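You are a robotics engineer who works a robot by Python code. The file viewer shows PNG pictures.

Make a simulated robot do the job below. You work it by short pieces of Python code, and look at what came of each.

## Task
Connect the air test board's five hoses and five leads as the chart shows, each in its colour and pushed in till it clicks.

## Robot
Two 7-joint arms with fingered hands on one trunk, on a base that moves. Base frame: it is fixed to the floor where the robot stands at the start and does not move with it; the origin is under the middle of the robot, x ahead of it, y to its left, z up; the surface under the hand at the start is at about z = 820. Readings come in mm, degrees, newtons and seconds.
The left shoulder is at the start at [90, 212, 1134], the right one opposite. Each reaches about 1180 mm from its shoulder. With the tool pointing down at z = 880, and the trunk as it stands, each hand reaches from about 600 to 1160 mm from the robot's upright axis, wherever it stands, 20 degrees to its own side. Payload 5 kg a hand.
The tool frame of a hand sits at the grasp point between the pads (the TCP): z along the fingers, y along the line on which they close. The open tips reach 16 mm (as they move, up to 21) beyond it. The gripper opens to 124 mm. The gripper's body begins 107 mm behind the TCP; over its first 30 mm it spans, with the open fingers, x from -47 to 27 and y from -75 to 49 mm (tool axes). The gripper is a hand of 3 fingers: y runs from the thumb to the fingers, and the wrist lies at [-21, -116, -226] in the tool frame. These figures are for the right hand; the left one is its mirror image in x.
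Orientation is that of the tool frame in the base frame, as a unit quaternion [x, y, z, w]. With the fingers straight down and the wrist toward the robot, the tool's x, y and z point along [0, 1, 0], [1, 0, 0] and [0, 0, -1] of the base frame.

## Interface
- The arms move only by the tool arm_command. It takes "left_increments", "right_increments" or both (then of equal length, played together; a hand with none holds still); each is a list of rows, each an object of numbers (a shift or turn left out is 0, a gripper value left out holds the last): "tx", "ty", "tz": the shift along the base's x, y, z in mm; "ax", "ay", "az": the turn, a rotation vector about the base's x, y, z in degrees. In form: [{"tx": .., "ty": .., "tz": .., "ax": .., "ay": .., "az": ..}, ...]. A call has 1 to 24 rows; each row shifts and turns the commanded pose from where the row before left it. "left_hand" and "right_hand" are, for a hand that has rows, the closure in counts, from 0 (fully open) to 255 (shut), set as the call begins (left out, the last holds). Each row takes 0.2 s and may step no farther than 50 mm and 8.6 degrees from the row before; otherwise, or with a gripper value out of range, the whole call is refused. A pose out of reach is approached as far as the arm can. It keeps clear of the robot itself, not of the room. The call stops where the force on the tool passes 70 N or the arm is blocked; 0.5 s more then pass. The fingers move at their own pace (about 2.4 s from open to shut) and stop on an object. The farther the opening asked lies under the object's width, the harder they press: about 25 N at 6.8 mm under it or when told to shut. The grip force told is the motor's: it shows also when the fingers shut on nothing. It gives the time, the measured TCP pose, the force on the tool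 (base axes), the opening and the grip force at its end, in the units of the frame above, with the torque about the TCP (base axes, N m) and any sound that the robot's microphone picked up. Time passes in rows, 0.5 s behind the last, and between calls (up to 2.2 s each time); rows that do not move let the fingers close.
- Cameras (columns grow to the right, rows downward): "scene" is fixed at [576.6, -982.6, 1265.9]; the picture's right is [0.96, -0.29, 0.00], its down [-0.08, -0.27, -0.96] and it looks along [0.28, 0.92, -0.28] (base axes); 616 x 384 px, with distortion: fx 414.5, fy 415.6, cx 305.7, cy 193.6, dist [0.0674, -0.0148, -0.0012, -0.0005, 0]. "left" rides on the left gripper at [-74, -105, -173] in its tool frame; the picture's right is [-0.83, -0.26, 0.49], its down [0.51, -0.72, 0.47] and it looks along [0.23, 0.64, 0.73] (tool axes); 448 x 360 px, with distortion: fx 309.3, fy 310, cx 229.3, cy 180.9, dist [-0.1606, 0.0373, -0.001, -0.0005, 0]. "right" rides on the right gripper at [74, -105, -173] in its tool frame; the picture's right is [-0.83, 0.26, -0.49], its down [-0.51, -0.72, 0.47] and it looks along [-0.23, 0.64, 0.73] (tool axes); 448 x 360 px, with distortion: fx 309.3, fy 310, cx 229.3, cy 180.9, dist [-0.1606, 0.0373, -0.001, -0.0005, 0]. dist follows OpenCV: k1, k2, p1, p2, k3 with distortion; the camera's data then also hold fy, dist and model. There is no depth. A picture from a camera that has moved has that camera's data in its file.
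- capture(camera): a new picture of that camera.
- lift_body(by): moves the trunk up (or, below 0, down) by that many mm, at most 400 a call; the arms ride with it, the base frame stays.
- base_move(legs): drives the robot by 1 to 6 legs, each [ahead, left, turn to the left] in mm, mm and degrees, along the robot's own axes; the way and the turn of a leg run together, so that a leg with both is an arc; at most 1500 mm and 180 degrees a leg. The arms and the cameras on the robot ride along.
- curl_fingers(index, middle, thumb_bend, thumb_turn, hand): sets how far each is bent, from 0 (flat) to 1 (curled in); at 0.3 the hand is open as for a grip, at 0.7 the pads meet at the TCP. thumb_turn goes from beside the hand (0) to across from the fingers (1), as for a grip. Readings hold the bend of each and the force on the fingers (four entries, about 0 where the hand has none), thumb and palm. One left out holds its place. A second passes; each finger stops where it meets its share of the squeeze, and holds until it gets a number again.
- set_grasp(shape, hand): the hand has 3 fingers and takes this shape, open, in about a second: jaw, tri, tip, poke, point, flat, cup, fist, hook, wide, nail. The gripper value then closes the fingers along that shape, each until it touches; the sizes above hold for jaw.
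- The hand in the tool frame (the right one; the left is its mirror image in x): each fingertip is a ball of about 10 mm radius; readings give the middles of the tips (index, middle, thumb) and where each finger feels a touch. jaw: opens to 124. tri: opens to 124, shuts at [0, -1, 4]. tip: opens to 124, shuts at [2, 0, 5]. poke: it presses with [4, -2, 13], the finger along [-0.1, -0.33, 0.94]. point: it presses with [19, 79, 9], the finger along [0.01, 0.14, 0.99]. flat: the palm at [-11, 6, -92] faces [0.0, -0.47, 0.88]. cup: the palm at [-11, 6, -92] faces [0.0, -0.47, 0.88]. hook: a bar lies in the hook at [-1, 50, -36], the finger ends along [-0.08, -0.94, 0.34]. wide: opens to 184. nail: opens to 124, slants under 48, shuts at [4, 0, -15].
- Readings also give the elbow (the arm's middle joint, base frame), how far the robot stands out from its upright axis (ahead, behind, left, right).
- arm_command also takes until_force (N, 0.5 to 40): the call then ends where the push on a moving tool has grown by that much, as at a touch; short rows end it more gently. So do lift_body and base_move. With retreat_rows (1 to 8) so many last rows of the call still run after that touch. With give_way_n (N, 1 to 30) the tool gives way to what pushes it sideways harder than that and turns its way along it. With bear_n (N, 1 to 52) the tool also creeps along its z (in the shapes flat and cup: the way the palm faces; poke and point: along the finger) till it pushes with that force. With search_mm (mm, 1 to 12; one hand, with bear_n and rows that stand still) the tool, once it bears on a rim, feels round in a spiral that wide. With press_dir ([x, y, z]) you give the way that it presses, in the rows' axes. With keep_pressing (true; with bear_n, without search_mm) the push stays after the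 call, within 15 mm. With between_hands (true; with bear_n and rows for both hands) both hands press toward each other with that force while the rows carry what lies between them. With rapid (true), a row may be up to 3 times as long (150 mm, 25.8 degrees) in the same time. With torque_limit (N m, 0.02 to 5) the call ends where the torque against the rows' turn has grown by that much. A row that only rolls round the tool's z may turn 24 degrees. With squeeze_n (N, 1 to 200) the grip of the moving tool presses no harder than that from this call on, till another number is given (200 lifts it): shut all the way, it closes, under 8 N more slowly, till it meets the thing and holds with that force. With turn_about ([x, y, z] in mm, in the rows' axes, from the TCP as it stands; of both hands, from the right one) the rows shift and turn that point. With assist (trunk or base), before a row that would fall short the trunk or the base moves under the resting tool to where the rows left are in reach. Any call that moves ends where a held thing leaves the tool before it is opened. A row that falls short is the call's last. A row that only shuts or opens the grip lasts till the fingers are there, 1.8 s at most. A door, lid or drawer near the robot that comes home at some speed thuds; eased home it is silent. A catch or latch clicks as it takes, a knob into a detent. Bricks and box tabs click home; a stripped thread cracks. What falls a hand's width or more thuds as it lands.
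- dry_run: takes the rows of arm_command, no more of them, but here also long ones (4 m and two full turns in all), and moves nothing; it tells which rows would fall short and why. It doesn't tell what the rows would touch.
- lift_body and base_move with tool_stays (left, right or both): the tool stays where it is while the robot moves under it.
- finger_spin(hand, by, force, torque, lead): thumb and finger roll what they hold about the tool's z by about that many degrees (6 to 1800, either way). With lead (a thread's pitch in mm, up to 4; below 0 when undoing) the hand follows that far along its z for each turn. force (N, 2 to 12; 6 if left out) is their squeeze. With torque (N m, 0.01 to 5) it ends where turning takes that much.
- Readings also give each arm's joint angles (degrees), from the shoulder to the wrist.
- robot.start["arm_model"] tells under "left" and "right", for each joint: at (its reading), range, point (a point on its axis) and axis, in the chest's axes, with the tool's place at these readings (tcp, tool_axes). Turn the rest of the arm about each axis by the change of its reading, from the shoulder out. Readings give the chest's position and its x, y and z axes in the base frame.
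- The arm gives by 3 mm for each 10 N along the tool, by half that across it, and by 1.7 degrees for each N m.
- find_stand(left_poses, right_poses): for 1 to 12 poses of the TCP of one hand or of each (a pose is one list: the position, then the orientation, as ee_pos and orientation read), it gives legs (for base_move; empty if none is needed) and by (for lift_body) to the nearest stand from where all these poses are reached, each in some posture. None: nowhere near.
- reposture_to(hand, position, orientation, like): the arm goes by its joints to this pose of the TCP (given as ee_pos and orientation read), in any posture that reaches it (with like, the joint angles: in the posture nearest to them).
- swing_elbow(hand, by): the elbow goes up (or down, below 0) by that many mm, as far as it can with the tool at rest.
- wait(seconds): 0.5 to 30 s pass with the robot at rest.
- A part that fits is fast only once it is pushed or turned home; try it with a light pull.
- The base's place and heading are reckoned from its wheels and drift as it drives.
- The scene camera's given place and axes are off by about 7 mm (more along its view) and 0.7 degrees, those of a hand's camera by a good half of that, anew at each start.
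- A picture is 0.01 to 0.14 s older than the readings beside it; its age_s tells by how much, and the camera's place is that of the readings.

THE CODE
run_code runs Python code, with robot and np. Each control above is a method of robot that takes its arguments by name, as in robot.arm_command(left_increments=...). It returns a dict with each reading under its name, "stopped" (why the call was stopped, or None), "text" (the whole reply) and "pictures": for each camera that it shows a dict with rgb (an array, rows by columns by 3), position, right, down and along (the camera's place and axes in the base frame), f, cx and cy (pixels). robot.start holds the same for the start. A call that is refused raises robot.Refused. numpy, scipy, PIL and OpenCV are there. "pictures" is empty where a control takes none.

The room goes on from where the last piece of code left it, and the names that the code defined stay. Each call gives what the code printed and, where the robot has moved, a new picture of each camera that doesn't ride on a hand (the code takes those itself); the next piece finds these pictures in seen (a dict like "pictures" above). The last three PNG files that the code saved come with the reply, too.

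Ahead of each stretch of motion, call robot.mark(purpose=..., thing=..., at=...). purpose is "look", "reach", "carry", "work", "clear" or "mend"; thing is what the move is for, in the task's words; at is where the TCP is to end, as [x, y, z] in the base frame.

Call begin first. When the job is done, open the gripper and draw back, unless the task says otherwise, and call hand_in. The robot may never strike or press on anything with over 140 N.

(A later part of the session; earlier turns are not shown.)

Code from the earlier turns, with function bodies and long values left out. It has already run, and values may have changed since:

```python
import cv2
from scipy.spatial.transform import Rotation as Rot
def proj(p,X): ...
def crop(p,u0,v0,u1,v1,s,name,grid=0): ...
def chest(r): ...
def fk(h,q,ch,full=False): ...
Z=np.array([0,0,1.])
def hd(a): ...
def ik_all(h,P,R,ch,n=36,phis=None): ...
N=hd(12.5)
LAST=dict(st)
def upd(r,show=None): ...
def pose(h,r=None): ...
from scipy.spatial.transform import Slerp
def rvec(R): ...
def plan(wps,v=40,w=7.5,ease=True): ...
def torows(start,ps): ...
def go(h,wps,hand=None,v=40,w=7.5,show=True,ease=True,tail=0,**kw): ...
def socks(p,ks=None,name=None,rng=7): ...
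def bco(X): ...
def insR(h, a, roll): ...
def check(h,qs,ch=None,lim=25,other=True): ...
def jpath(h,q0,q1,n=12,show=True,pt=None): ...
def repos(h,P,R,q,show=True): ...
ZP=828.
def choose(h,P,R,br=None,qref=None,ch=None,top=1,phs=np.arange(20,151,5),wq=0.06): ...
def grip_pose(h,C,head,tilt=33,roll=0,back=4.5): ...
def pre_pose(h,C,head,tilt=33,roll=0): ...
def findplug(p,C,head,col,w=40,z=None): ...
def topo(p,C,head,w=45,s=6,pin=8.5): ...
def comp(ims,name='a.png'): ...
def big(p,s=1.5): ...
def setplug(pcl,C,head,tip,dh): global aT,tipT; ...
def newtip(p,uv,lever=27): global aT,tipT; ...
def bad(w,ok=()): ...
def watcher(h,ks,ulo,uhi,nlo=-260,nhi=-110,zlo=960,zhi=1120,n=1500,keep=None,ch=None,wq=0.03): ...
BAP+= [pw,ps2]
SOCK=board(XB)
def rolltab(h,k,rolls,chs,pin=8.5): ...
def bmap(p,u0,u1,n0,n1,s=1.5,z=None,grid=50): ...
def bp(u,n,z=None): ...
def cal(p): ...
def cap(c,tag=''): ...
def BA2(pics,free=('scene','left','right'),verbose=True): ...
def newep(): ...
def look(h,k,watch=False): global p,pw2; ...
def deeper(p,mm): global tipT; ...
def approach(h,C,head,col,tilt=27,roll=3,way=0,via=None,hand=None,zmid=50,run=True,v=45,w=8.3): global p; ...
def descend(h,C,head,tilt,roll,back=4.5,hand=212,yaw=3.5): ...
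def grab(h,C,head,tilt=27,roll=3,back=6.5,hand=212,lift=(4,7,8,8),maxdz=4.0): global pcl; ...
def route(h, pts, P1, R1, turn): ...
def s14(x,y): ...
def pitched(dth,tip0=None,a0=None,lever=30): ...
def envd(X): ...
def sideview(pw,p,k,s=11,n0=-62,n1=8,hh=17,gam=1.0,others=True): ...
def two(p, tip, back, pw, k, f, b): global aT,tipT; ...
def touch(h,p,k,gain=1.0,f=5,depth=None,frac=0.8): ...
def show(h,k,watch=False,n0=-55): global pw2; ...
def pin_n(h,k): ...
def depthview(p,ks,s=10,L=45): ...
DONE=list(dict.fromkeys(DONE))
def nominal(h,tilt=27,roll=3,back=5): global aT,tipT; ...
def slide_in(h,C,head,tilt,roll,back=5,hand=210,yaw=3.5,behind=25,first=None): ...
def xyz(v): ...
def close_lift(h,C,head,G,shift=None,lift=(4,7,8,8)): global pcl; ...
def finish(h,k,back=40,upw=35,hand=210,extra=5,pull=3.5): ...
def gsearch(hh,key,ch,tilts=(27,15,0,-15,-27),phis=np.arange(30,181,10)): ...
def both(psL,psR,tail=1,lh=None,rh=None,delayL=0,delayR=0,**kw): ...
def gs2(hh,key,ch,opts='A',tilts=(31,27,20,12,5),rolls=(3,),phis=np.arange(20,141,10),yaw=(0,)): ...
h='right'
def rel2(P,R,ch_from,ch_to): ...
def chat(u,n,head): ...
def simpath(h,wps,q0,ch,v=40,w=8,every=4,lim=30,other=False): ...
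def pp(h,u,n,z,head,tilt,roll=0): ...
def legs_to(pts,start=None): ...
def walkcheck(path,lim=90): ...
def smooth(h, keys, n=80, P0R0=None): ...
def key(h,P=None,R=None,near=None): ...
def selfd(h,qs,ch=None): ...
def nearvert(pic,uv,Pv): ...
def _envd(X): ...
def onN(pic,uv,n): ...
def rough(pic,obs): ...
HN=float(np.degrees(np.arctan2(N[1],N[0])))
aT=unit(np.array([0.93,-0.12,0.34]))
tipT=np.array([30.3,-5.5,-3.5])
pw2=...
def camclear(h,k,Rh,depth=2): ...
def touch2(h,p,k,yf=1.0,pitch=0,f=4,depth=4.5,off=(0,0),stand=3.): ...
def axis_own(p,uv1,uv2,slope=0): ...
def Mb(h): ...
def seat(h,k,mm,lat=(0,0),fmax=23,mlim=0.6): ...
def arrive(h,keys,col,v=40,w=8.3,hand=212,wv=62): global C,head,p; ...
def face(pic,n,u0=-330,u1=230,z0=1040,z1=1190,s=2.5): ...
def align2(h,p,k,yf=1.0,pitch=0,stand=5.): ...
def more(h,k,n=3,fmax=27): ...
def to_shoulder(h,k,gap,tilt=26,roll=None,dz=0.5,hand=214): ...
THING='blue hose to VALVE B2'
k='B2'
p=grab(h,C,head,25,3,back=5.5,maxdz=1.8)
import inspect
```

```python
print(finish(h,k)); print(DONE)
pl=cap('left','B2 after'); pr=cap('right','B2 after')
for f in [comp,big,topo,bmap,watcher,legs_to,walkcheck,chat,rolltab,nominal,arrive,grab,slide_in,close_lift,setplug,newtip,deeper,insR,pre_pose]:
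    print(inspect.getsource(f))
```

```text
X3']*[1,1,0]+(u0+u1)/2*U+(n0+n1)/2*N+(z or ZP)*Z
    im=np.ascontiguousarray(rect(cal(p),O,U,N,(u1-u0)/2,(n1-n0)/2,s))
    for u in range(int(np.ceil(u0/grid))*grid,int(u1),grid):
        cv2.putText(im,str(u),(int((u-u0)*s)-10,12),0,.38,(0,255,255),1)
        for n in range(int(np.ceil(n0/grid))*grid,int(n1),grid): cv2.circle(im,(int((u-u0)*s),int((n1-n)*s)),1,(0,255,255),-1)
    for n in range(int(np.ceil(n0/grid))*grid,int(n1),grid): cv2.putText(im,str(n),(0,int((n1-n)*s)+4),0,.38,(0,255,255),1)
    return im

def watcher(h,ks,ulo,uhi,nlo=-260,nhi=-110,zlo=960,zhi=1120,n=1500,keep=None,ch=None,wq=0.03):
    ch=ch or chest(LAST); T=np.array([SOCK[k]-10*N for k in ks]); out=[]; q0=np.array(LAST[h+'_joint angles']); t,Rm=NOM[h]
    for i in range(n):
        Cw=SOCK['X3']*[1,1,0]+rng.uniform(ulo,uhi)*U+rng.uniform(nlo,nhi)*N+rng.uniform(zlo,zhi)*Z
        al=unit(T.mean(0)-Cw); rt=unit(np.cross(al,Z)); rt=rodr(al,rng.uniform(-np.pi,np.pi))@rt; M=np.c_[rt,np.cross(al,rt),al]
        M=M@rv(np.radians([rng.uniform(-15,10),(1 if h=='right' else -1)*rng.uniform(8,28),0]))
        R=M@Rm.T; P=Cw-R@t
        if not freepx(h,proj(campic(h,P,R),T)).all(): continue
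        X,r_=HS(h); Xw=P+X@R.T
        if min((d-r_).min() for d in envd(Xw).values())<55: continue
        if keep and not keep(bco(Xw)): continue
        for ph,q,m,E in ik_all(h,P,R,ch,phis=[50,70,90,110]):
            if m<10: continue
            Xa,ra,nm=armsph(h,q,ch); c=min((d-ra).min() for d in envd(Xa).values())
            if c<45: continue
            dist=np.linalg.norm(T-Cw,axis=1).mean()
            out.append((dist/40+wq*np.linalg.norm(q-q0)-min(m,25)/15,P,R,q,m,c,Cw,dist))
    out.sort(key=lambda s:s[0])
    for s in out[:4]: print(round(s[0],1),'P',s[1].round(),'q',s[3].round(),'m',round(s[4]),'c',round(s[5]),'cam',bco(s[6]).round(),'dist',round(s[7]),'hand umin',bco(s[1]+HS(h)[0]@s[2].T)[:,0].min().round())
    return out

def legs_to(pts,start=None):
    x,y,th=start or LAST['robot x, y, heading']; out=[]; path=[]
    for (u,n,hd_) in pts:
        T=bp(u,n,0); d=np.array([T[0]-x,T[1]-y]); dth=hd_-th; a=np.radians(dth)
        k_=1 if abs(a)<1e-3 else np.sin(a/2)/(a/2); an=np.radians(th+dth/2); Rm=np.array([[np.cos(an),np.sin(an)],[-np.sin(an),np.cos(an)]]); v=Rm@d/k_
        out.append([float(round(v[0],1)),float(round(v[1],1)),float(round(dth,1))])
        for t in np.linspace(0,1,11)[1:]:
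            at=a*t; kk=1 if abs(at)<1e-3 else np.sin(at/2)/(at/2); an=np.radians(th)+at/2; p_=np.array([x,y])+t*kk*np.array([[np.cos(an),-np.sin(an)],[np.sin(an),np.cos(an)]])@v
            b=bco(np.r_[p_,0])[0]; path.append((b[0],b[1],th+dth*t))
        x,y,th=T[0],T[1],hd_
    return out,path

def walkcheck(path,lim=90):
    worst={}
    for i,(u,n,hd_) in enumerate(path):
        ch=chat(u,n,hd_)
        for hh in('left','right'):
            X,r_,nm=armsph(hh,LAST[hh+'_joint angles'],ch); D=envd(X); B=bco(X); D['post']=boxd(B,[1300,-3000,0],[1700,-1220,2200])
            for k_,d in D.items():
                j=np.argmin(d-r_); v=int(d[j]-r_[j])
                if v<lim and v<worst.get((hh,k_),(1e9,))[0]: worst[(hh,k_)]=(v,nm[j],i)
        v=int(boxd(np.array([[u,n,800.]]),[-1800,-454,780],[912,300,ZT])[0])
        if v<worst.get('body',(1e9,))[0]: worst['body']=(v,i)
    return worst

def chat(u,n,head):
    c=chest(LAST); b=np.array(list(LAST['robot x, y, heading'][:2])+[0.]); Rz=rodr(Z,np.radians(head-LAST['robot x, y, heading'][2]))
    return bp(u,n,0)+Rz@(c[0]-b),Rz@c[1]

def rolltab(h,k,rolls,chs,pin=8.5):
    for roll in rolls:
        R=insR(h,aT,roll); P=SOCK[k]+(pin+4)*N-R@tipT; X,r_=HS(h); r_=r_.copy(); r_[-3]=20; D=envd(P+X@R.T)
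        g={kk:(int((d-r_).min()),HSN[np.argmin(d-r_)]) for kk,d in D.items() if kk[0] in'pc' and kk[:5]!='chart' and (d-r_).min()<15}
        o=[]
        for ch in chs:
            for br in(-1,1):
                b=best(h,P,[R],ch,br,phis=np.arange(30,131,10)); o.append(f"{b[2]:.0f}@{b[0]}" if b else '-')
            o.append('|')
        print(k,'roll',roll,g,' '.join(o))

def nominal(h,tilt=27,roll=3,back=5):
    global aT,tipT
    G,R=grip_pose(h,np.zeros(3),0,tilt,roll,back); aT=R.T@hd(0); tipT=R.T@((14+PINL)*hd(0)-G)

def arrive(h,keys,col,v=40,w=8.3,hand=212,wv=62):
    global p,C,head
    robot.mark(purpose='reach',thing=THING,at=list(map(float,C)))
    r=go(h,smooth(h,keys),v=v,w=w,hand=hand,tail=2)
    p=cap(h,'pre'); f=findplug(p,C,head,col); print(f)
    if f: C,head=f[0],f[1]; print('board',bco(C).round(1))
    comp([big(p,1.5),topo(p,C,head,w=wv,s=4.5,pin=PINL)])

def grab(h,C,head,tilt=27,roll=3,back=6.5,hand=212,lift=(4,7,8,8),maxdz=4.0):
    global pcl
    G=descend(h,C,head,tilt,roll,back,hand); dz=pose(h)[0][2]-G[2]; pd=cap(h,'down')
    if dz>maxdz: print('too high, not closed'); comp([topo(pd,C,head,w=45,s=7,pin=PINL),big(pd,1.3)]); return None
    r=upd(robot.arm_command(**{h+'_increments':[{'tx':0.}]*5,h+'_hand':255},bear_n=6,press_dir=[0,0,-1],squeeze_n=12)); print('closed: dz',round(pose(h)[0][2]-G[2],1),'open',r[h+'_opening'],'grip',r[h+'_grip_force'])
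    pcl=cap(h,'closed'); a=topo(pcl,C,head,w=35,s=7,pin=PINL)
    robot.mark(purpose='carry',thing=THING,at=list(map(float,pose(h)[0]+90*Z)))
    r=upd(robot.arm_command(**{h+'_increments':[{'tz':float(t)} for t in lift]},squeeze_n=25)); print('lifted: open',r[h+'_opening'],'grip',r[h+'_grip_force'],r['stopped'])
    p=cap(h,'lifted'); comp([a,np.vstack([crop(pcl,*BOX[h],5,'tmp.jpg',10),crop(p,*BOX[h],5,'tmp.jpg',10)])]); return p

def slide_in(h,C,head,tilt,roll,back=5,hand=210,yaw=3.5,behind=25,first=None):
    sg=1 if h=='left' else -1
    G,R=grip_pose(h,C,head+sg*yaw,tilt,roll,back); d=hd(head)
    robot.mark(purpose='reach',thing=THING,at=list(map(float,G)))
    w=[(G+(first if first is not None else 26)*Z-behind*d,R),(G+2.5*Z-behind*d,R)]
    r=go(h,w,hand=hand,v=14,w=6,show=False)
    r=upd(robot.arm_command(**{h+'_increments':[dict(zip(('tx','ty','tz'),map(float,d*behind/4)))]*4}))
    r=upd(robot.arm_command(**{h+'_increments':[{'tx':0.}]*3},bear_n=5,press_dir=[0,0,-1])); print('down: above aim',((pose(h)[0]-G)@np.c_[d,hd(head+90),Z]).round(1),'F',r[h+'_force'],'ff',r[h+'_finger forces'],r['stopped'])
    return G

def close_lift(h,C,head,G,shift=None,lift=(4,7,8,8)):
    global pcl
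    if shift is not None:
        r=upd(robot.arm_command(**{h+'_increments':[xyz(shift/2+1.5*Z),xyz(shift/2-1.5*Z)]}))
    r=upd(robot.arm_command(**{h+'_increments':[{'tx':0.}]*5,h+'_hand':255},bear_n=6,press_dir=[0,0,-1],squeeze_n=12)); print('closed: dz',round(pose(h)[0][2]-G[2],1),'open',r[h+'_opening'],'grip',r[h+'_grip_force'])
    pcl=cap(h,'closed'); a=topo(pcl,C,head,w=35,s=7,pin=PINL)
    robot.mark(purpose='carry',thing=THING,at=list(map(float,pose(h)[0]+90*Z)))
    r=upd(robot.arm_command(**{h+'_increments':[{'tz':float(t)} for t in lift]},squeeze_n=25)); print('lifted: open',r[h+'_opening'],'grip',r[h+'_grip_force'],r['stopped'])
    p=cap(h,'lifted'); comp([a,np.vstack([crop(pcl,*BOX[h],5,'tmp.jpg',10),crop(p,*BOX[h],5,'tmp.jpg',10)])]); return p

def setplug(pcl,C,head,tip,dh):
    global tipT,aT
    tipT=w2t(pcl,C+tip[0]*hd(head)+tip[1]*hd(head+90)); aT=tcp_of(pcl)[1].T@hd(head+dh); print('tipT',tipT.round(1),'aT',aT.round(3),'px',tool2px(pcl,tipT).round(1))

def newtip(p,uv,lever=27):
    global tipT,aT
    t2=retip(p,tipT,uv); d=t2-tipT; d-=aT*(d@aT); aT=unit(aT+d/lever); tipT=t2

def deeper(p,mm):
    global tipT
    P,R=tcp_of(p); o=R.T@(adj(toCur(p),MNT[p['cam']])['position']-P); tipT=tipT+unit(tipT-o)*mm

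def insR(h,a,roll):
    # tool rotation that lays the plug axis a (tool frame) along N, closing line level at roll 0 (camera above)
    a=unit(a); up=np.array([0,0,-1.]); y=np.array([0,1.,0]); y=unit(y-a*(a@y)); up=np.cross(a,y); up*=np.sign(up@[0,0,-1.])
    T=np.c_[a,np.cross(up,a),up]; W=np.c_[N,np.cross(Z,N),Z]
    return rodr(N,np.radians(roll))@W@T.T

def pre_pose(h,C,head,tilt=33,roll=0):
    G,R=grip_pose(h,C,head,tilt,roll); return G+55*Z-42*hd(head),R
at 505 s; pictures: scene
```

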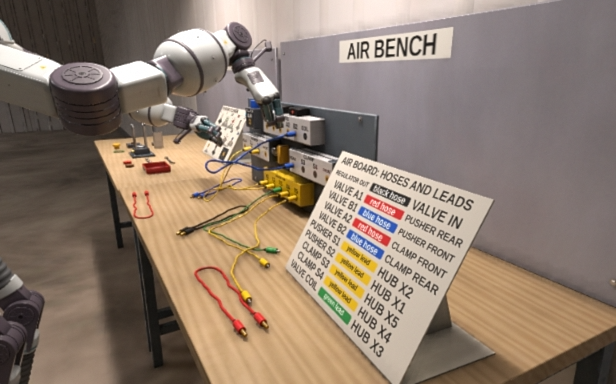

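```python
print(DONE)
comp([big(pl,1.5),big(pr,1.5)])
```

```text
['X1', 'S2', 'X2', 'S1', 'X3', 'X4', 'X5', 'CR', 'B2']
at 505 s; pictures: a.png
```

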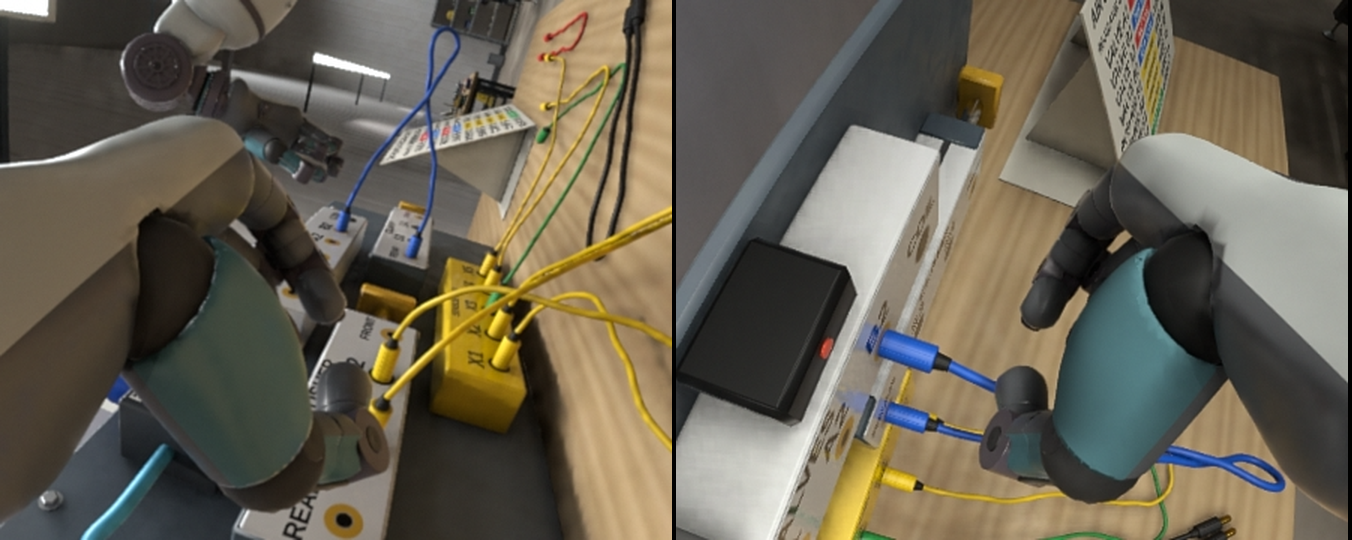

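```python
PINL=8.5; nominal('left',27,-3); print(aT,tipT)
cands=[(430,-860,HN+5),(490,-860,HN+5),(550,-860,HN+10),(490,-800,HN+15)]
chs=[chat(*c) for c in cands]
for k_,rl in [('S3',[0,10,20]),('S4',[-10,0,10]),('COIL',[0,10,20]),('CF',[-10,0]),('A2',[-20,0])]:
    rolltab('left',k_,rl,chs)
```

```text
[-0.89100652  0.          0.4539905 ] [-26.74257445  -1.84299213   0.15409503]
S3 roll 0 {'pCR': (11, 'mPIP'), 'cCR': (13, 'mPIP'), 'pB2': (4, 'body'), 'cB2': (-6, 'body')} 20@90 30@110 | 23@90 32@110 | 28@90 32@110 | 21@90 31@110 |
S3 roll 10 {'pB2': (10, 'iMCP'), 'cB2': (10, 'iMCP')} 17@100 22@110 | 20@100 25@110 | 25@100 27@110 | 19@100 23@110 |
S3 roll 20 {} 15@110 19@120 | 18@110 21@120 | 22@110 22@120 | 16@110 21@120 |
S4 roll -10 {} 20@80 32@110 | 22@80 32@110 | 26@80 36@100 | 20@80 32@110 |
S4 roll 0 {} 17@90 27@110 | 19@90 29@110 | 24@90 32@110 | 18@90 28@110 |
S4 roll 10 {} 15@100 23@120 | 17@100 22@120 | 21@100 26@110 | 15@100 22@120 |
COIL roll 0 {'pB2': (7, 'mPIP'), 'cB2': (9, 'mPIP')} 19@100 25@110 | 22@100 28@110 | 27@100 32@110 | 20@100 27@110 |
COIL roll 10 {'pB2': (13, 'mPIP')} 17@110 23@120 | 19@110 22@120 | 24@110 25@110 | 17@110 24@120 |
COIL roll 20 {} 15@120 16@120 | 17@120 19@120 | 21@120 23@120 | 15@120 17@120 |
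CF roll -10 {} 18@80 33@110 | 19@80 32@110 | 23@80 33@110 | 18@80 33@110 |
CF roll 0 {} 15@90 25@110 | 17@90 27@110 | 21@90 30@110 | 15@90 25@110 |
A2 roll -20 {'pB2': (10, 'tIP')} 29@90 39@100 | 34@90 42@100 | 40@90 44@100 | 32@90 41@100 |
A2 roll 0 {'pB2': (-2, 'tIP'), 'cB2': (3, 'tIP')} 25@100 31@110 | 29@100 31@110 | 34@100 32@100 | 27@100 32@110 |
at 505 s; pictures: none, as the robot has not moved
```

```python
SB=(520,-860,HN+8); chB=chat(*SB)
outW=watcher('right',['S3','S4','COIL'],480,680,nlo=-330,nhi=-200,zlo=960,zhi=1120,n=2500,ch=chB)
print(key('left'),key('right',near=HN))
for hh in('left','right'): print(hh,pose(hh)[0].round(),bco(pose(hh)[0]).round(),np.array(LAST[hh+'_joint angles']).round())
```

```text
10.4 P [ 709.   30. 1008.] q [ 47.  30. -53. 108.  49. -35. 144.] m 28 c 66 cam [[ 481. -221. 1102.]] dist 375 hand umin 300.0
11.2 P [ 729.    8. 1050.] q [ 46.  32. -49. 109.  61. -32. 141.] m 31 c 66 cam [[ 518. -203. 1119.]] dist 398 hand umin 325.0
11.7 P [ 693.   24. 1050.] q [ 45.  31. -53. 110.  60. -24. 153.] m 19 c 94 cam [[ 502. -229. 1082.]] dist 391 hand umin 296.0
11.7 P [ 759.   35. 1053.] q [ 45.  27. -58. 100.  83.   4. 148.] m 24 c 71 cam [[ 498. -208.  991.]] dist 372 hand umin 280.0
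(np.float64(-312.7), np.float64(-97.2), np.float64(1010.6), np.float64(-187.3), np.float64(-51.6), np.float64(31.7)) (np.float64(120.0), np.float64(-70.5), np.float64(1122.2), np.float64(11.6), np.float64(17.2), np.float64(11.9))
left [ 684.  634. 1006.] [[-303.  -86. 1006.]] [ 70.  59. -75.  93.  -5.  28.  30.]
right [ 811.  232. 1107.] [[ 119.  -69. 1107.]] [  84.   30.  -56.   82.   36. -109.  121.]
at 505 s; pictures: none, as the robot has not moved
```

```python
outW=watcher('right',['S3','S4','COIL'],770,900,nlo=-440,nhi=-320,zlo=980,zhi=1130,n=3000,ch=chB,keep=lambda B:B[:,0].min()>610,wq=0.04)
print(bco(cal(seen['scene']|{'cam':'scene'})['position']) if False else bco(np.array([576.6,-982.6,1265.9])))
```

```text
20.9 P [ 851. -293. 1056.] q [ 54.  70. -61. 108.  24.  16.  79.] m 36 c 57 cam [[ 772. -323. 1123.]] dist 672 hand umin 642.0
21.2 P [ 855. -320. 1059.] q [ 53.  74. -57. 113.  -5.   8.  87.] m 31 c 76 cam [[ 776. -343. 1125.]] dist 686 hand umin 657.0
21.3 P [ 779. -304.  996.] q [ 32.  68. -49. 114.  42.  10. 103.] m 30 c 57 cam [[ 787. -347. 1097.]] dist 693 hand umin 641.0
21.3 P [ 839. -299. 1032.] q [ 51.  69. -60. 106.  14.  21.  83.] m 38 c 58 cam [[ 783. -329. 1096.]] dist 681 hand umin 642.0
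[[1229.37422076 -614.07664854 1265.9       ]]
at 505 s; pictures: none, as the robot has not moved
```

```python
h='left'; PINL=8.5; nominal('left',27,-3)
C=bp(500,-322,ZP); head=HN-90
for nm,(P,R) in [('pre',pre_pose(h,C,head,27,-3)),('grip',grip_pose(h,C,head,27,-3))]:
    print(nm)
    for ph,q,m,E in ik_all(h,P,R,chB,phis=[50,70,90,110,130]): print('  ',ph,q.round(),round(m),bco(E)[0].round())
R=insR(h,aT,15); P=SOCK['S3']-17*N-R@tipT; print('ins',key(h,P,R,near=HN))
for ph,q,m,E in ik_all(h,P,R,chB,phis=[70,90,110,130]): print('  ',ph,q.round(),round(m),bco(E)[0].round())
for s in outW[:14]: print(round(s[0],1),s[3].round(),round(s[4]),bco(s[6]).round(),bco(s[1]).round())
```

```text
pre
   50 [ 37.  37. -48. 122.  29. -65.  61.] 22 [  18. -722.  980.]
   50 [  37.   37.  -48.  122. -151.   65. -119.] 13 [  18. -722.  980.]
   70 [ 56.  45. -71. 122.  29. -56.  79.] 22 [ -44. -655. 1077.]
   70 [  56.   45.  -71.  122. -151.   56. -101.] 13 [ -44. -655. 1077.]
   90 [  80.   47. -100.  122.   25.  -48.  100.] 22 [ -61. -583. 1188.]
   90 [  80.   47. -100.  122. -155.   48.  -80.] 9 [ -61. -583. 1188.]
   110 [ 101.   40. -125.  122.   16.  -41.  124.] 22 [ -32. -515. 1298.]
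   130 [ 116.   28. -144.  122.    3.  -38.  152.] 3 [  39. -458. 1395.]
grip
   50 [ 38.  34. -55. 116.  23. -60.  66.] 28 [  39. -709.  970.]
   50 [  38.   34.  -55.  116. -157.   60. -114.] 7 [  39. -709.  970.]
   70 [ 57.  40. -78. 116.  21. -53.  85.] 28 [ -12. -632. 1058.]
   70 [  57.   40.  -78.  116. -158.   53.  -95.] 6 [ -12. -632. 1058.]
   90 [  78.   40. -104.  116.   17.  -47.  107.] 28 [ -21. -552. 1160.]
   90 [  78.   40. -104.  116. -163.   47.  -73.] 1 [ -21. -552. 1160.]
   110 [  96.   33. -126.  116.   10.  -43.  131.] 21 [  14. -481. 1261.]
   130 [ 109.   21. -144.  116.    0.  -42.  157.] 3 [  90. -426. 1349.]
ins (np.float64(160.9), np.float64(-44.5), np.float64(985.9), np.float64(15.2), np.float64(27.0), np.float64(15.0))
   70 [  74.   30.  -70.   85.    7. -105.  130.] 10 [  42. -510. 1135.]
   90 [  89.   32.  -93.   85.   24. -101.  143.] 14 [  26. -481. 1228.]
   90 [  89.   32.  -93.   85. -156.  101.  -37.] 8 [  26. -481. 1228.]
   110 [ 104.   29. -116.   85.   40.  -94.  155.] 17 [  44. -452. 1321.]
   110 [ 104.   29. -116.   85. -140.   94.  -25.] 21 [  44. -452. 1321.]
   130 [ 116.   21. -136.   85.   54.  -83.  165.] 7 [  93. -428. 1402.]
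   130 [ 116.   21. -136.   85. -126.   83.  -15.] 11 [  93. -428. 1402.]
20.9 [ 54.  70. -61. 108.  24.  16.  79.] 36 [[ 772. -323. 1123.]] [[ 636. -169. 1056.]]
21.2 [ 53.  74. -57. 113.  -5.   8.  87.] 31 [[ 776. -343. 1125.]] [[ 663. -171. 1059.]]
21.3 [ 32.  68. -49. 114.  42.  10. 103.] 30 [[ 787. -347. 1097.]] [[ 628. -241.  996.]]
21.3 [ 51.  69. -60. 106.  14.  21.  83.] 38 [[ 783. -329. 1096.]] [[ 638. -182. 1032.]]
21.3 [ 58.  73. -61. 112.  20.  11.  56.] 32 [[ 773. -333. 1125.]] [[ 656. -155. 1087.]]
21.3 [ 43.  68. -55. 109.  28.  19.  90.] 35 [[ 780. -347. 1099.]] [[ 625. -216. 1023.]]
21.4 [  3.  39.  -1. 123.  89. -50.  77.] 21 [[ 782. -341. 1111.]] [[ 598. -331.  999.]]
21.4 [ 48.  67. -59. 106.  15.  24.  80.] 38 [[ 777. -347. 1067.]] [[ 625. -205. 1007.]]
21.5 [  83.   72. -108.  113.   43.   20.  103.] 31 [[ 775. -357. 1096.]] [[ 608. -291.  976.]]
21.6 [ 56.  68. -64. 106.   6.  25.  58.] 38 [[ 774. -337. 1051.]] [[ 619. -189. 1027.]]
21.6 [ 61.  70. -65. 108. -17.  23. 102.] 36 [[ 782. -332. 1121.]] [[ 631. -198. 1044.]]
21.6 [ 48.  69. -58. 109.  14.  23.  85.] 35 [[ 778. -354. 1097.]] [[ 621. -219. 1036.]]
21.6 [ 36.  68. -53. 112.  42.  20. 111.] 32 [[ 798. -337. 1104.]] [[ 616. -241. 1038.]]
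21.6 [ 55.  75. -57. 113. -16.   6.  78.] 31 [[ 800. -327. 1115.]] [[ 701. -138. 1076.]]
at 505 s; pictures: none, as the robot has not moved
```

```python
WR=outW[7]; PW,RW,qW=WR[1],WR[2],WR[3]
chC=chest(LAST)
# right travel pose
Pt,Rt=rel2(PW+170*Z-60*N,RW,chB,chC); qr=choose('right',Pt,Rt,br=None,qref=qW,top=3)
qs=jpath('right',LAST['right_joint angles'],qr); print(bco(np.array([fk('right',q,chC)[0] for q in qs])).round().tolist()); print(check('right',qs,lim=50))
Pl,Rl=rel2(*pp('left',440,-370,1120,head+10,35,-3),chB,chC); ql=choose('left',Pl,Rl,br=-1,qref=[80,47,-100,122,25,-48,100],top=3)
qs=jpath('left',LAST['left_joint angles'],ql); print(bco(np.array([fk('left',q,chC)[0] for q in qs])).round().tolist()); print(check('left',qs,lim=50))
```

```text
ph 120 [-29. 111.  15. 124.  72.  34.  44.] m 20 clear 378 elb [ 146. -239. 1451.]
  ph 125 [-26. 115.  10. 124.  76.  38.  42.] m 20 clear 382 elb [ 161. -225. 1478.]
  ph 130 [-25. 120.   7. 124.  79.  42.  40.] m 20 clear 385 elb [ 176. -209. 1504.]
pinch path [[810, 230, 1121], [801, 182, 1052], [781, 129, 1004], [755, 76, 977], [725, 26, 970], [694, -14, 983], [666, -38, 1010], [641, -41, 1046], [620, -21, 1085], [600, 22, 1121], [577, 84, 1149], [547, 158, 1170], [508, 236, 1185]]
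[[119.0, -70.0, 1106.0], [161.0, -91.0, 1037.0], [205.0, -123.0, 989.0], [250.0, -162.0, 962.0], [290.0, -202.0, 956.0], [321.0, -241.0, 969.0], [337.0, -274.0, 997.0], [334.0, -297.0, 1033.0], [308.0, -311.0, 1073.0], [261.0, -319.0, 1109.0], [194.0, -324.0, 1138.0], [114.0, -334.0, 1160.0], [26.0, -352.0, 1177.0]]
{('pB2', 'itip'): (40, 0), ('pB2', 'ttip'): (42, 0), ('cB2', 'itip'): (35, 0), ('cB2', 'iDIP'): (49, 0), ('cB2', 'ttip'): (26, 1), ('cB2', 'tIP'): (12, 1), ('cB2', 'tMP'): (42, 1)}
  ph 85 [ 90.  55. -84. 143.  41. -64. 110.] m 1 clear 297 elb [ 223. 1006. 1270.]
  ph 90 [ 98.  55. -93. 143.  41. -61. 114.] m 1 clear 333 elb [ 229. 1007. 1306.]
  ph 80 [ 82.  55. -76. 143.  42. -67. 106.] m 1 clear 261 elb [ 216. 1002. 1234.]
pinch path [[669, 642, 1009], [670, 613, 1032], [666, 586, 1053], [658, 560, 1072], [645, 536, 1087], [629, 513, 1100], [609, 493, 1110], [585, 475, 1118], [558, 460, 1123], [528, 448, 1125], [496, 441, 1125], [461, 438, 1123], [424, 441, 1120]]
[[-304.0, -88.0, 1005.0], [-277.0, -95.0, 1027.0], [-252.0, -106.0, 1047.0], [-229.0, -121.0, 1064.0], [-209.0, -140.0, 1079.0], [-192.0, -163.0, 1090.0], [-178.0, -189.0, 1100.0], [-167.0, -217.0, 1106.0], [-160.0, -249.0, 1110.0], [-157.0, -282.0, 1112.0], [-159.0, -317.0, 1111.0], [-166.0, -352.0, 1109.0], [-178.0, -388.0, 1106.0]]
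{}
at 505 s; pictures: none, as the robot has not moved
```

```python
outW2=watcher('right',['S3','S4','COIL'],770,900,nlo=-440,nhi=-320,zlo=960,zhi=1130,n=5000,ch=chB,keep=lambda B:B[:,0].min()>600,wq=0.02)
L=[s for s in outW+outW2 if s[3][5]<-20 and s[4]>15]
L.sort(key=lambda s:s[7]/40+s[6][2]/60-min(s[4],25)/10)
for s in L[:12]: print(round(s[0],1),s[3].round(),round(s[4]),round(s[5]),bco(s[6]).round(),bco(s[1]).round())
```

```text
18.0 P [ 722. -289.  971.] q [  5.  39.  -5. 119.  81. -41.  72.] m 25 c 78 cam [[ 771. -336. 1092.]] dist 674 hand umin 612.0
18.1 P [ 810. -286. 1043.] q [ 46.  69. -58. 111.  40.  14.  91.] m 33 c 55 cam [[ 773. -331. 1127.]] dist 678 hand umin 630.0
18.1 P [ 722. -289.  971.] q [ 10.  55. -20. 119.  88. -23.  75.] m 25 c 78 cam [[ 771. -336. 1092.]] dist 674 hand umin 612.0
18.1 P [ 740. -279.  974.] q [  79.   69. -107.  112.   59.   22.  112.] m 32 c 58 cam [[ 777. -322. 1075.]] dist 671 hand umin 605.0
19.3 [  88.   72. -111.  112. -122.  -41.  143.] 29 77 [[ 782. -348.  962.]] [[ 644. -197. 1033.]]
21.4 [  13.   41.   -5.  112.  131.  -35. -129.] 32 77 [[ 782. -348.  962.]] [[ 644. -197. 1033.]]
19.0 [  92.   74. -114.  118. -106.  -43.  107.] 26 91 [[ 786. -333.  974.]] [[ 667. -185. 1078.]]
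19.3 [  34.   71.  -47.  118. -127.  -27.  121.] 26 91 [[ 786. -333.  974.]] [[ 667. -185. 1078.]]
21.0 [  14.   41.   -6.  109.  132.  -35. -109.] 32 69 [[ 776. -360.  972.]] [[ 644. -194. 1013.]]
19.3 [  93.   74. -115.  119. -104.  -33.  108.] 25 84 [[ 786. -355.  966.]] [[ 652. -199. 1032.]]
21.5 [   9.   41.   -3.  119.  109.  -28. -128.] 25 84 [[ 786. -355.  966.]] [[ 652. -199. 1032.]]
27.2 [  16.   42.   -5.  111.  141.  -37. -132.] 23 89 [[ 779. -332.  990.]] [[ 642. -190. 1077.]]
20.6 [ 13.  39.  -7. 103. 124. -39. -72.] 40 61 [[ 778. -381.  967.]] [[ 636. -222.  933.]]
26.0 [ 13.  41.  -5. 109. 129. -27. -92.] 35 59 [[ 771. -363.  993.]] [[ 664. -176. 1011.]]
22.7 [  95.   74. -116.  117. -100.  -30.  130.] 27 71 [[ 775. -367.  985.]] [[ 658. -188. 1017.]]
26.0 [ 11.  42.  -4. 117. 102. -28. -98.] 27 71 [[ 775. -367.  985.]] [[ 658. -188. 1017.]]
at 505 s; pictures: none, as the robot has not moved
```

```python
WR=outW2[0]; PW,RW,qW=WR[1],WR[2],WR[3]; print(bco(PW).round())
Pt,Rt=rel2(PW+190*Z+50*N,RW,chB,chC); print(bco(Pt).round())
P,R=pose('right'); print('angle',np.linalg.norm(rvec(Rt@R.T)))
sl=Slerp([0,1],Rot.from_matrix([R,Rt]))
wR=[(P+45*Z-25*N,sl(0.06).as_matrix()),((P+Pt)/2+50*Z,sl(0.5).as_matrix()),(Pt,Rt)]
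qs=simpath('right',wR,np.array(LAST['right_joint angles']),chC,40,8,lim=50,every=3)
rows=torows((P,R),plan([(P,R)]+wR,40,8)); print(len(rows)); print(robot.dry_run(right_increments=rows[:24])['text'][:400])
Pl,Rl=rel2(*pp('left',430,-270,1130,head+10,35,-3),chB,chC); ql=choose('left',Pl,Rl,br=-1,qref=[70,47,-85,122,25,-48,90],top=3)
qs=jpath('left',LAST['left_joint angles'],ql,show=False); print(bco(np.array([fk('left',q,chC)[0] for q in qs])).round().tolist()); print(check('left',qs,lim=50))
```

```text
[[ 598. -291.  971.]]
[[   8. -320. 1161.]]
angle 79.2672670565115
   0 [ 121.  -81. 1140.] [  84.   31.  -55.   85.   38. -109.  121.] m 6 elb [ 239. -542. 1209.]
   3 [  97. -147. 1182.] [  75.   41.  -43.  103.   48. -100.  123.] m 15 elb [ 296. -619. 1177.]
   6 [  66. -217. 1192.] [ 59.  50. -30. 117.  58. -80. 122.] m 27 elb [ 335. -724. 1135.]
   9 [  37. -290. 1174.] [ 36.  57. -18. 125.  71. -51. 112.] m 19 elb [ 349. -847. 1106.]
   11 [  22. -325. 1166.] [ 25.  58. -13. 126.  82. -39.  99.] m 18 elb [ 345. -894. 1095.]
  min m 6 {}
12
every row is in reach
right fingertips at the last pose, as now bent (base frame): [[560.0, 258.0, 1154.0], [527.0, 217.0, 1153.0], [523.0, 258.0, 1177.0]]
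  ph 80 [ 86.  51. -76. 129.  49. -62.  98.] m 15 clear 273 elb [ 246.  983. 1246.]
  ph 75 [ 80.  50. -68. 129.  48. -65.  94.] m 15 clear 239 elb [ 242.  976. 1212.]
  ph 85 [ 93.  52. -84. 129.  49. -58. 101.] m 15 clear 307 elb [ 250.  987. 1280.]
[[-304.0, -88.0, 1005.0], [-280.0, -85.0, 1028.0], [-259.0, -85.0, 1048.0], [-239.0, -90.0, 1066.0], [-220.0, -98.0, 1081.0], [-203.0, -111.0, 1093.0], [-188.0, -127.0, 1103.0], [-175.0, -147.0, 1110.0], [-164.0, -170.0, 1115.0], [-156.0, -196.0, 1117.0], [-151.0, -225.0, 1118.0], [-150.0, -257.0, 1117.0], [-154.0, -290.0, 1116.0]]
{}
at 505 s; pictures: scene
```

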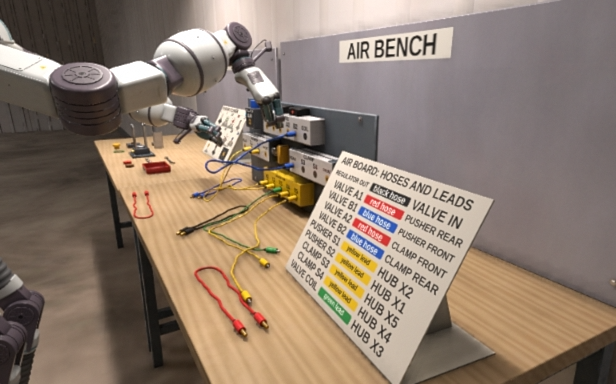

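```python
robot.mark(purpose='clear',thing='blue hose at VALVE B2',at=list(map(float,Pt)))
r=go('right',wR,v=40,w=8,tail=0); print(r['stopped'],r['right_joint angles'])
Pl,Rl=rel2(*pp('left',370,-275,1150,head+10,35,-3),chB,chC); ql=choose('left',Pl,Rl,br=-1,qref=[70,47,-85,122,25,-48,90],top=2)
qs=jpath('left',LAST['left_joint angles'],ql,show=False); print(bco(np.array([fk('left',q,chest(LAST))[0] for q in qs])).round().tolist()); w=check('left',qs,lim=60); print(w)
if not bad(w):
    robot.mark(purpose='reach',thing='yellow lead to CLAMP S3',at=list(map(float,Pl)))
    r=repos('left',Pl,Rl,ql); print(r['stopped'],r['left_joint angles'])
legs,path=legs_to([SB]); print(legs,walkcheck(path))
```

```text
t 508.0 stop None P [542.2, 272.8, 1161.9] F [-0.7, -0.4, -0.1] M [0.0, 0.04, -0.04] open 22.5 grip 0.1
   q [25.0, 57.3, -12.3, 125.7, 82.0, -39.5, 98.6] elb [74.9, -198.9, 1088.5] tips [[4.6, 20.4, -14.3], [-13.5, -3.4, -57.2], [3.9, -21.1, -16.0]] ff [0.0, 0.0, 0.1, 0.1, 0.1, 0.1]
    ["right joints allow a turn about the tool's z of: [140.0, -240.0]"]
None [25.0, 57.3, -12.3, 125.7, 82.0, -39.5, 98.6]
  ph 80 [ 85.  58. -71. 130.  56. -59.  90.] m 14 clear 285 elb [ 197. 1020. 1257.]
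  ph 85 [ 93.  59. -80. 130.  56. -55.  93.] m 14 clear 319 elb [ 199. 1024. 1292.]
[[-304.0, -88.0, 1006.0], [-288.0, -82.0, 1033.0], [-273.0, -80.0, 1057.0], [-261.0, -82.0, 1078.0], [-249.0, -88.0, 1095.0], [-239.0, -98.0, 1109.0], [-229.0, -112.0, 1120.0], [-221.0, -130.0, 1127.0], [-214.0, -152.0, 1133.0], [-210.0, -178.0, 1136.0], [-207.0, -207.0, 1137.0], [-208.0, -240.0, 1137.0], [-212.0, -275.0, 1136.0]]
{}
t 511.0 stop None P [525.3, 497.7, 1135.7] F [0.3, 0.2, 0.7] M [-0.04, -0.01, -0.02] open 22.7 grip 0.1
   q [81.5, 57.7, -67.6, 129.9, 55.0, -60.4, 89.6] elb [196.6, 1015.0, 1245.6] tips [[-4.6, 22.0, -14.6], [13.0, -4.8, -56.6], [-2.6, -22.3, -16.2]] ff [0.0, 0.0, 0.0, 0.1, 0.0, 0.1]
None [81.5, 57.7, -67.6, 129.9, 55.0, -60.4, 89.6]
[[42.7, -797.6, 19.8]] {'body': (406, 9)}
at 511 s; pictures: scene
```

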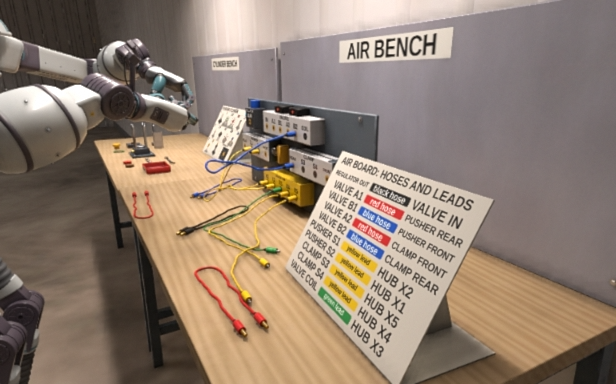

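```python
robot.mark(purpose='reach',thing='yellow lead to CLAMP S3',at=list(map(float,C)))
r=upd(robot.base_move(legs=legs)); print(r['stopped'],r['robot x, y, heading'])
newep(); pr=cap('right','B reg'); pl=cap('left','B reg')
comp([big(pl,1.5),big(pr,1.5)])
```

```text
None [156.4, -354.6, 23.0]
at 518 s; pictures: scene, a.png
```

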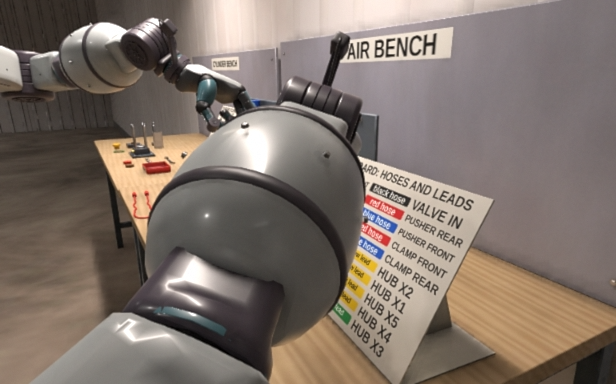

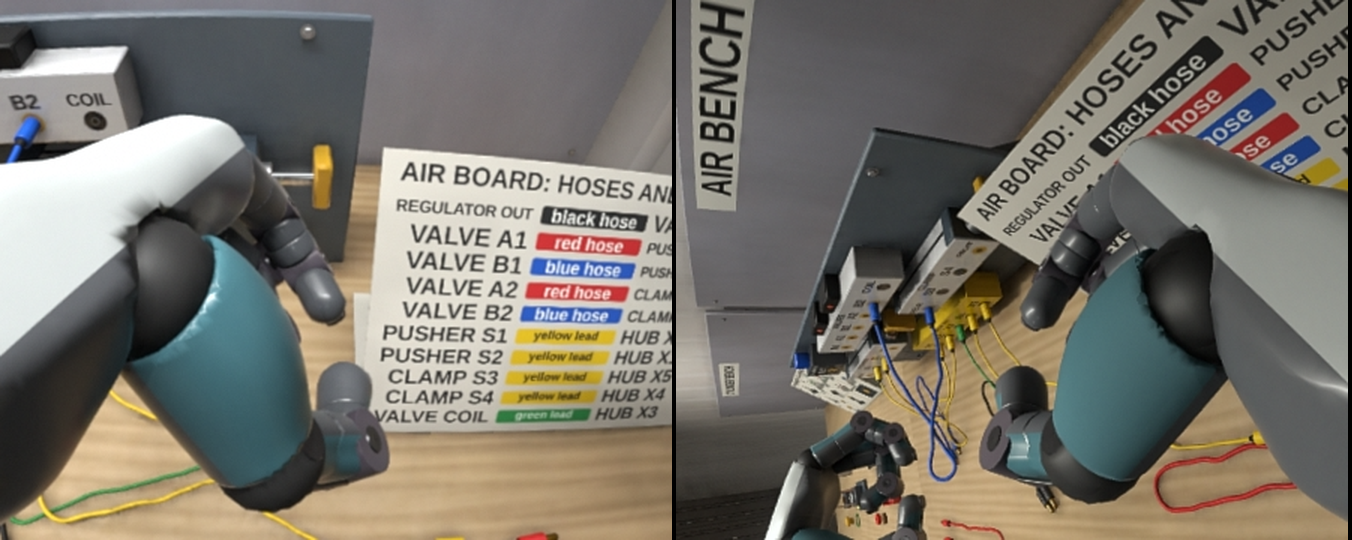

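```python
def marks(p,ks,box,s):
    im=np.array(crop(p,*box,s,'tmp.jpg',10))
    for k_,(u,v) in zip(ks,proj(cal(p),[SOCK[k_] for k_ in ks])):
        x,y=int((u-box[0]+.5)*s),int((v-box[1]+.5)*s); cv2.drawMarker(im,(x,y),(0,255,0),cv2.MARKER_CROSS,10,1); cv2.putText(im,k_,(x+4,y-4),0,.4,(255,0,255),1)
    return im
comp([marks(pr,['CF','S4','S3','COIL','A2','B2','CR'],(100,140,220,240),6),marks(pl,['COIL','B2'],(0,40,100,120),6)])
```

```text
at 518 s; pictures: a.png
```

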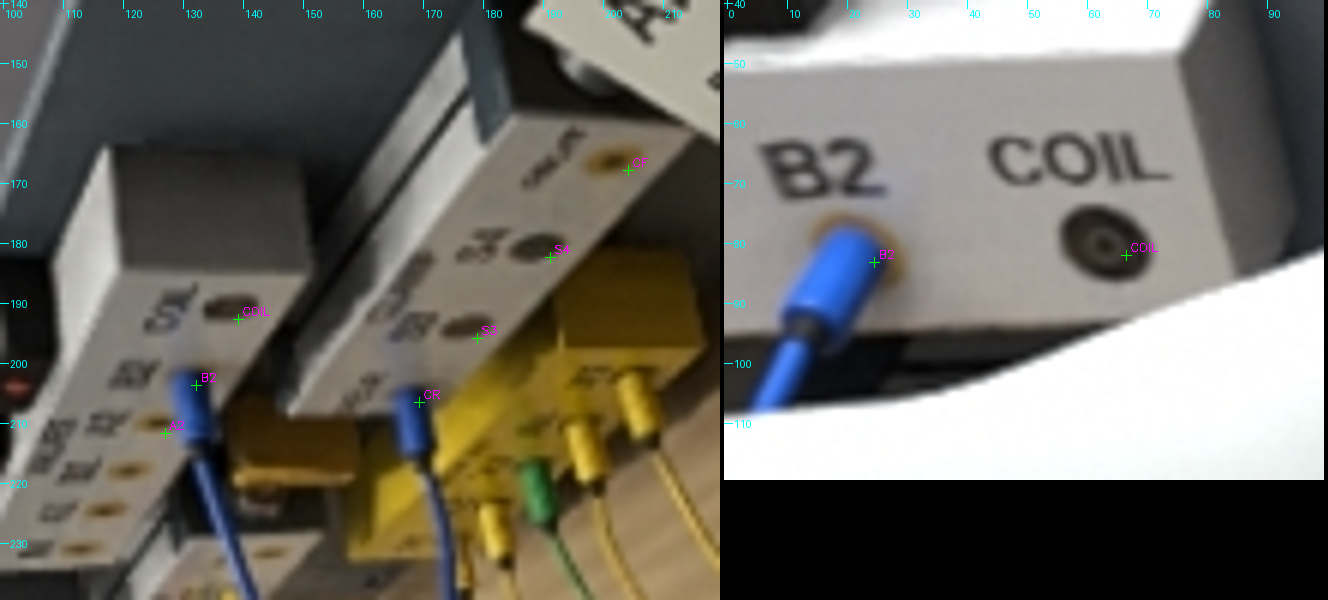

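```python
rough(pr,{'CF':(201.5,166.2),'S4':(189,180.7),'S3':(177,193.8),'COIL':(137.8,190.7),'B1':(120.7,217.7),'IN':(112.8,231)})
print(list(socks(pr,['CF','S4','S3','COIL','B1','A1','IN','PF'],rng=5)),list(socks(pl,['COIL'],rng=6)))
BAP.append(pr); BAP.append(pl); BA2(BAP,free=())
HN=float(np.degrees(np.arctan2(N[1],N[0]))); print(HN,bco(np.r_[LAST['robot x, y, heading'][:2],0]))
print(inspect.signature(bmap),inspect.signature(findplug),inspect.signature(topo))
comp([bmap(pr,200,700,-450,-150,s=2),])
```

```text
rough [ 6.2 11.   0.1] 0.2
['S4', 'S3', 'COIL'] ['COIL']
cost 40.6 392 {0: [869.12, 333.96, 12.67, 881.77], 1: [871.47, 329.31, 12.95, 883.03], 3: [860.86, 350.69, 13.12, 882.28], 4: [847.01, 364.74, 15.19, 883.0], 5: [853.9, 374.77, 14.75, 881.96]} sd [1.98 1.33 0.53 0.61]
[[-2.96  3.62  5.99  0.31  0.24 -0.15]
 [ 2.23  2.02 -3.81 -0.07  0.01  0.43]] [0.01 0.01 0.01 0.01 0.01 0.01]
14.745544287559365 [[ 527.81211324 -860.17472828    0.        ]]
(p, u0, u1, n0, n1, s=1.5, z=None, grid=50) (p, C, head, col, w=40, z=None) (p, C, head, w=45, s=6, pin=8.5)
at 518 s; pictures: a.png
```

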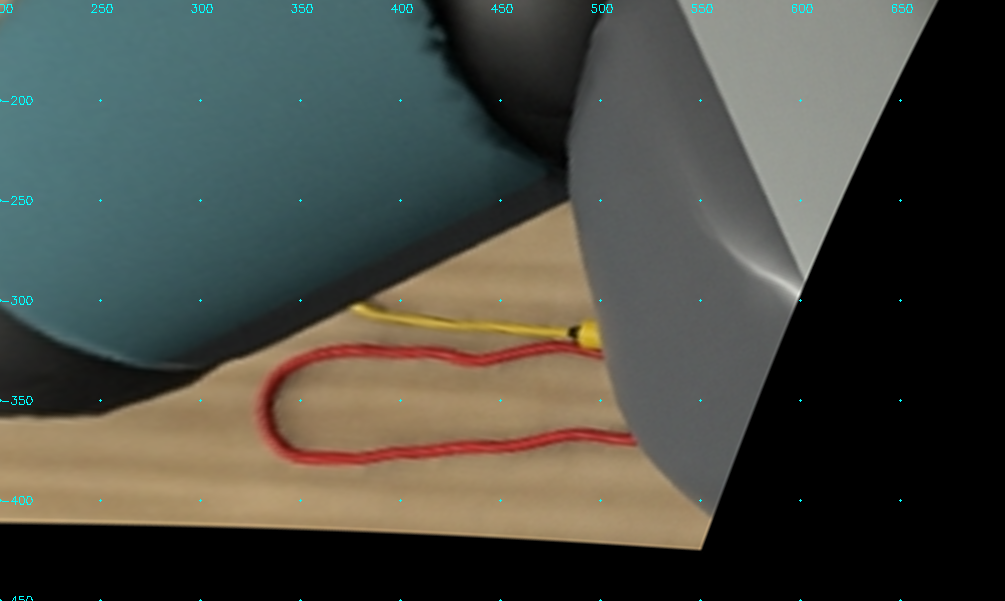

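```python
h='left'; k='S3'; THING='yellow lead from HUB X5 to CLAMP S3'; PINL=8.5
C=bp(503,-317,ZP); head=HN-93
k0=key(h,near=head); kf=key(h,*pre_pose(h,C,head,27,-3),near=head); print(k0,kf)
keys=[k0,kf]
qs=simpath(h,smooth(h,keys),np.array(LAST[h+'_joint angles']),chest(LAST),40,8,lim=50,every=3,other=True)
```

```text
(np.float64(375.6), np.float64(-276.4), np.float64(1150.1), np.float64(-64.3), np.float64(35.0), np.float64(-2.7)) (np.float64(456.6), np.float64(-314.6), np.float64(886.0), np.float64(-78.3), np.float64(27.0), np.float64(-3.0))
   0 [ 382. -279. 1129.] [ 80.  57. -69. 130.  53. -60.  89.] m 14 elb [-103. -651. 1236.]
   3 [ 417. -296. 1016.] [ 73.  53. -75. 127.  43. -55.  85.] m 17 elb [ -82. -643. 1186.]
   6 [ 451. -312.  903.] [ 67.  48. -81. 121.  33. -50.  81.] m 23 elb [ -52. -634. 1133.]
   7 [ 457. -315.  886.] [ 66.  47. -82. 120.  32. -49.  81.] m 24 elb [ -47. -633. 1126.]
  min m 14 {}
at 518 s; pictures: none, as the robot has not moved
```

```python
arrive(h,keys,'yellow')
```

```text
t 520.5 stop None P [668.6, -150.3, 870.0] F [0.7, -0.2, 0.0] M [0.02, 0.01, -0.01] open 22.7 grip 0.2
   q [66.1, 46.7, -81.9, 119.6, 32.6, -49.4, 80.5] elb [230.9, 262.0, 1125.2] tips [[-4.9, 21.8, -15.0], [13.0, -4.8, -56.6], [-2.9, -21.5, -16.5]] ff [0.0, 0.1, 0.0, 0.1, 0.0, 0.0]
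    ["left joints allow a turn about the tool's z of: [40.0, -110.0]"]
Traceback (most recent call last):
  File "code248", line 1, in <module>
    arrive(h,keys,'yellow')
    ~~~~~~^^^^^^^^^^^^^^^^^
  File "code210", line 6, in arrive
    p=cap(h,'pre'); f=findplug(p,C,head,col); print(f)
                      ~~~~~~~~^^^^^^^^^^^^^^
  File "code43", line 13, in findplug
    im=rect(cal(p),C,hd(head),hd(head+90),w,w,s); m=plugmask(cv2.GaussianBlur(im,(0,0),1.5),col).astype(np.uint8)
                                                    ^^^^^^^^^^^^^^^^^^^^^^^^^^^^^^^^^^^^^^^^^^^^^^^^^^^
AttributeError: 'NoneType' object has no attribute 'astype'
at 520 s; pictures: scene
```

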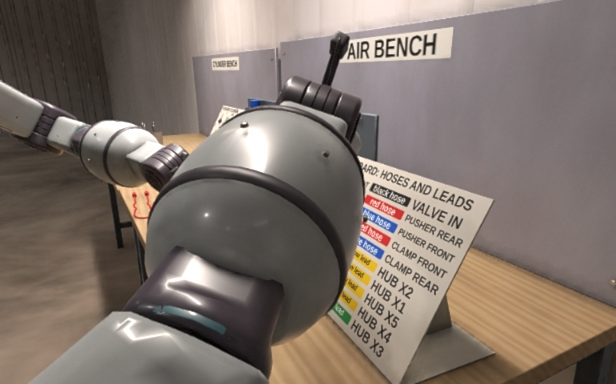

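```python
f=findplug(p,C,head,'y'); print(f)
if f: C,head=f[0],f[1]; print('board',bco(C).round(1))
comp([big(p,1.5),topo(p,C,head,w=62,s=5.5,pin=PINL)])
```

```text
(array([ 674.93123092, -199.13403578,  828.        ]), np.float64(-78.25518987110877), np.float64(31.54909716101389), np.float64(17.81885819121571))
board [[ 509.4 -319.2  828. ]]
at 520 s; pictures: a.png
```

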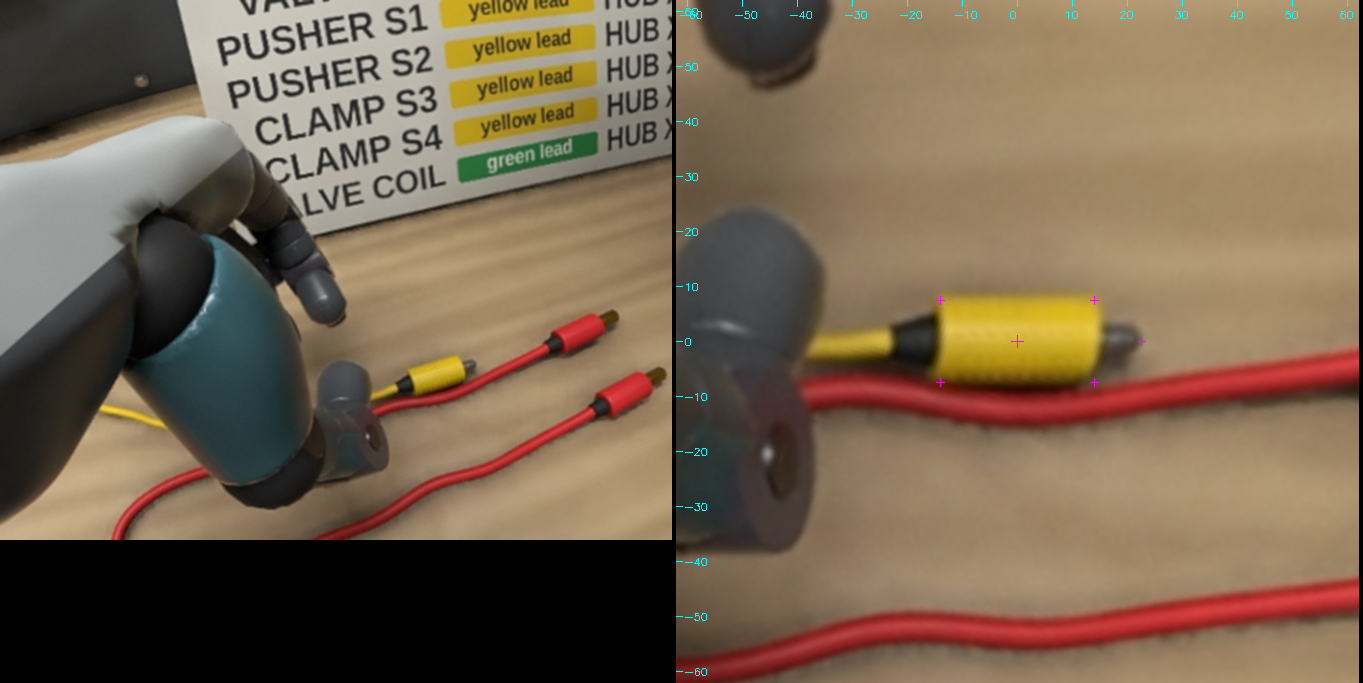

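```python
G,R=grip_pose(h,C,head+5,27,-3,4.0); lf=hd(head+90)
robot.mark(purpose='reach',thing=THING,at=list(map(float,G+24*lf)))
r=go(h,[(G+28*Z-6*hd(head)-2*lf,R),(G+9*Z-1*lf,R)],v=20,w=6,show=False)
r=upd(robot.arm_command(left_increments=[xyz(-2*Z+2*lf)]+[xyz(6*lf)]*4+[{'tx':0.}])); print((pose(h)[0]-G)@np.c_[hd(head),lf,Z],r['left_force'],r['left_finger forces'])
p=cap(h,'swept'); C2=C+20*lf
comp([big(p,1.5),topo(p,C2,head,w=50,s=6,pin=PINL)])
```

```text
[-0.55985381 24.34619788  6.68357933] [0.7, -0.5, 0.8] [0.1, 0.1, 0.0, 0.1, 0.1, 0.0]
at 523 s; pictures: scene, a.png
```

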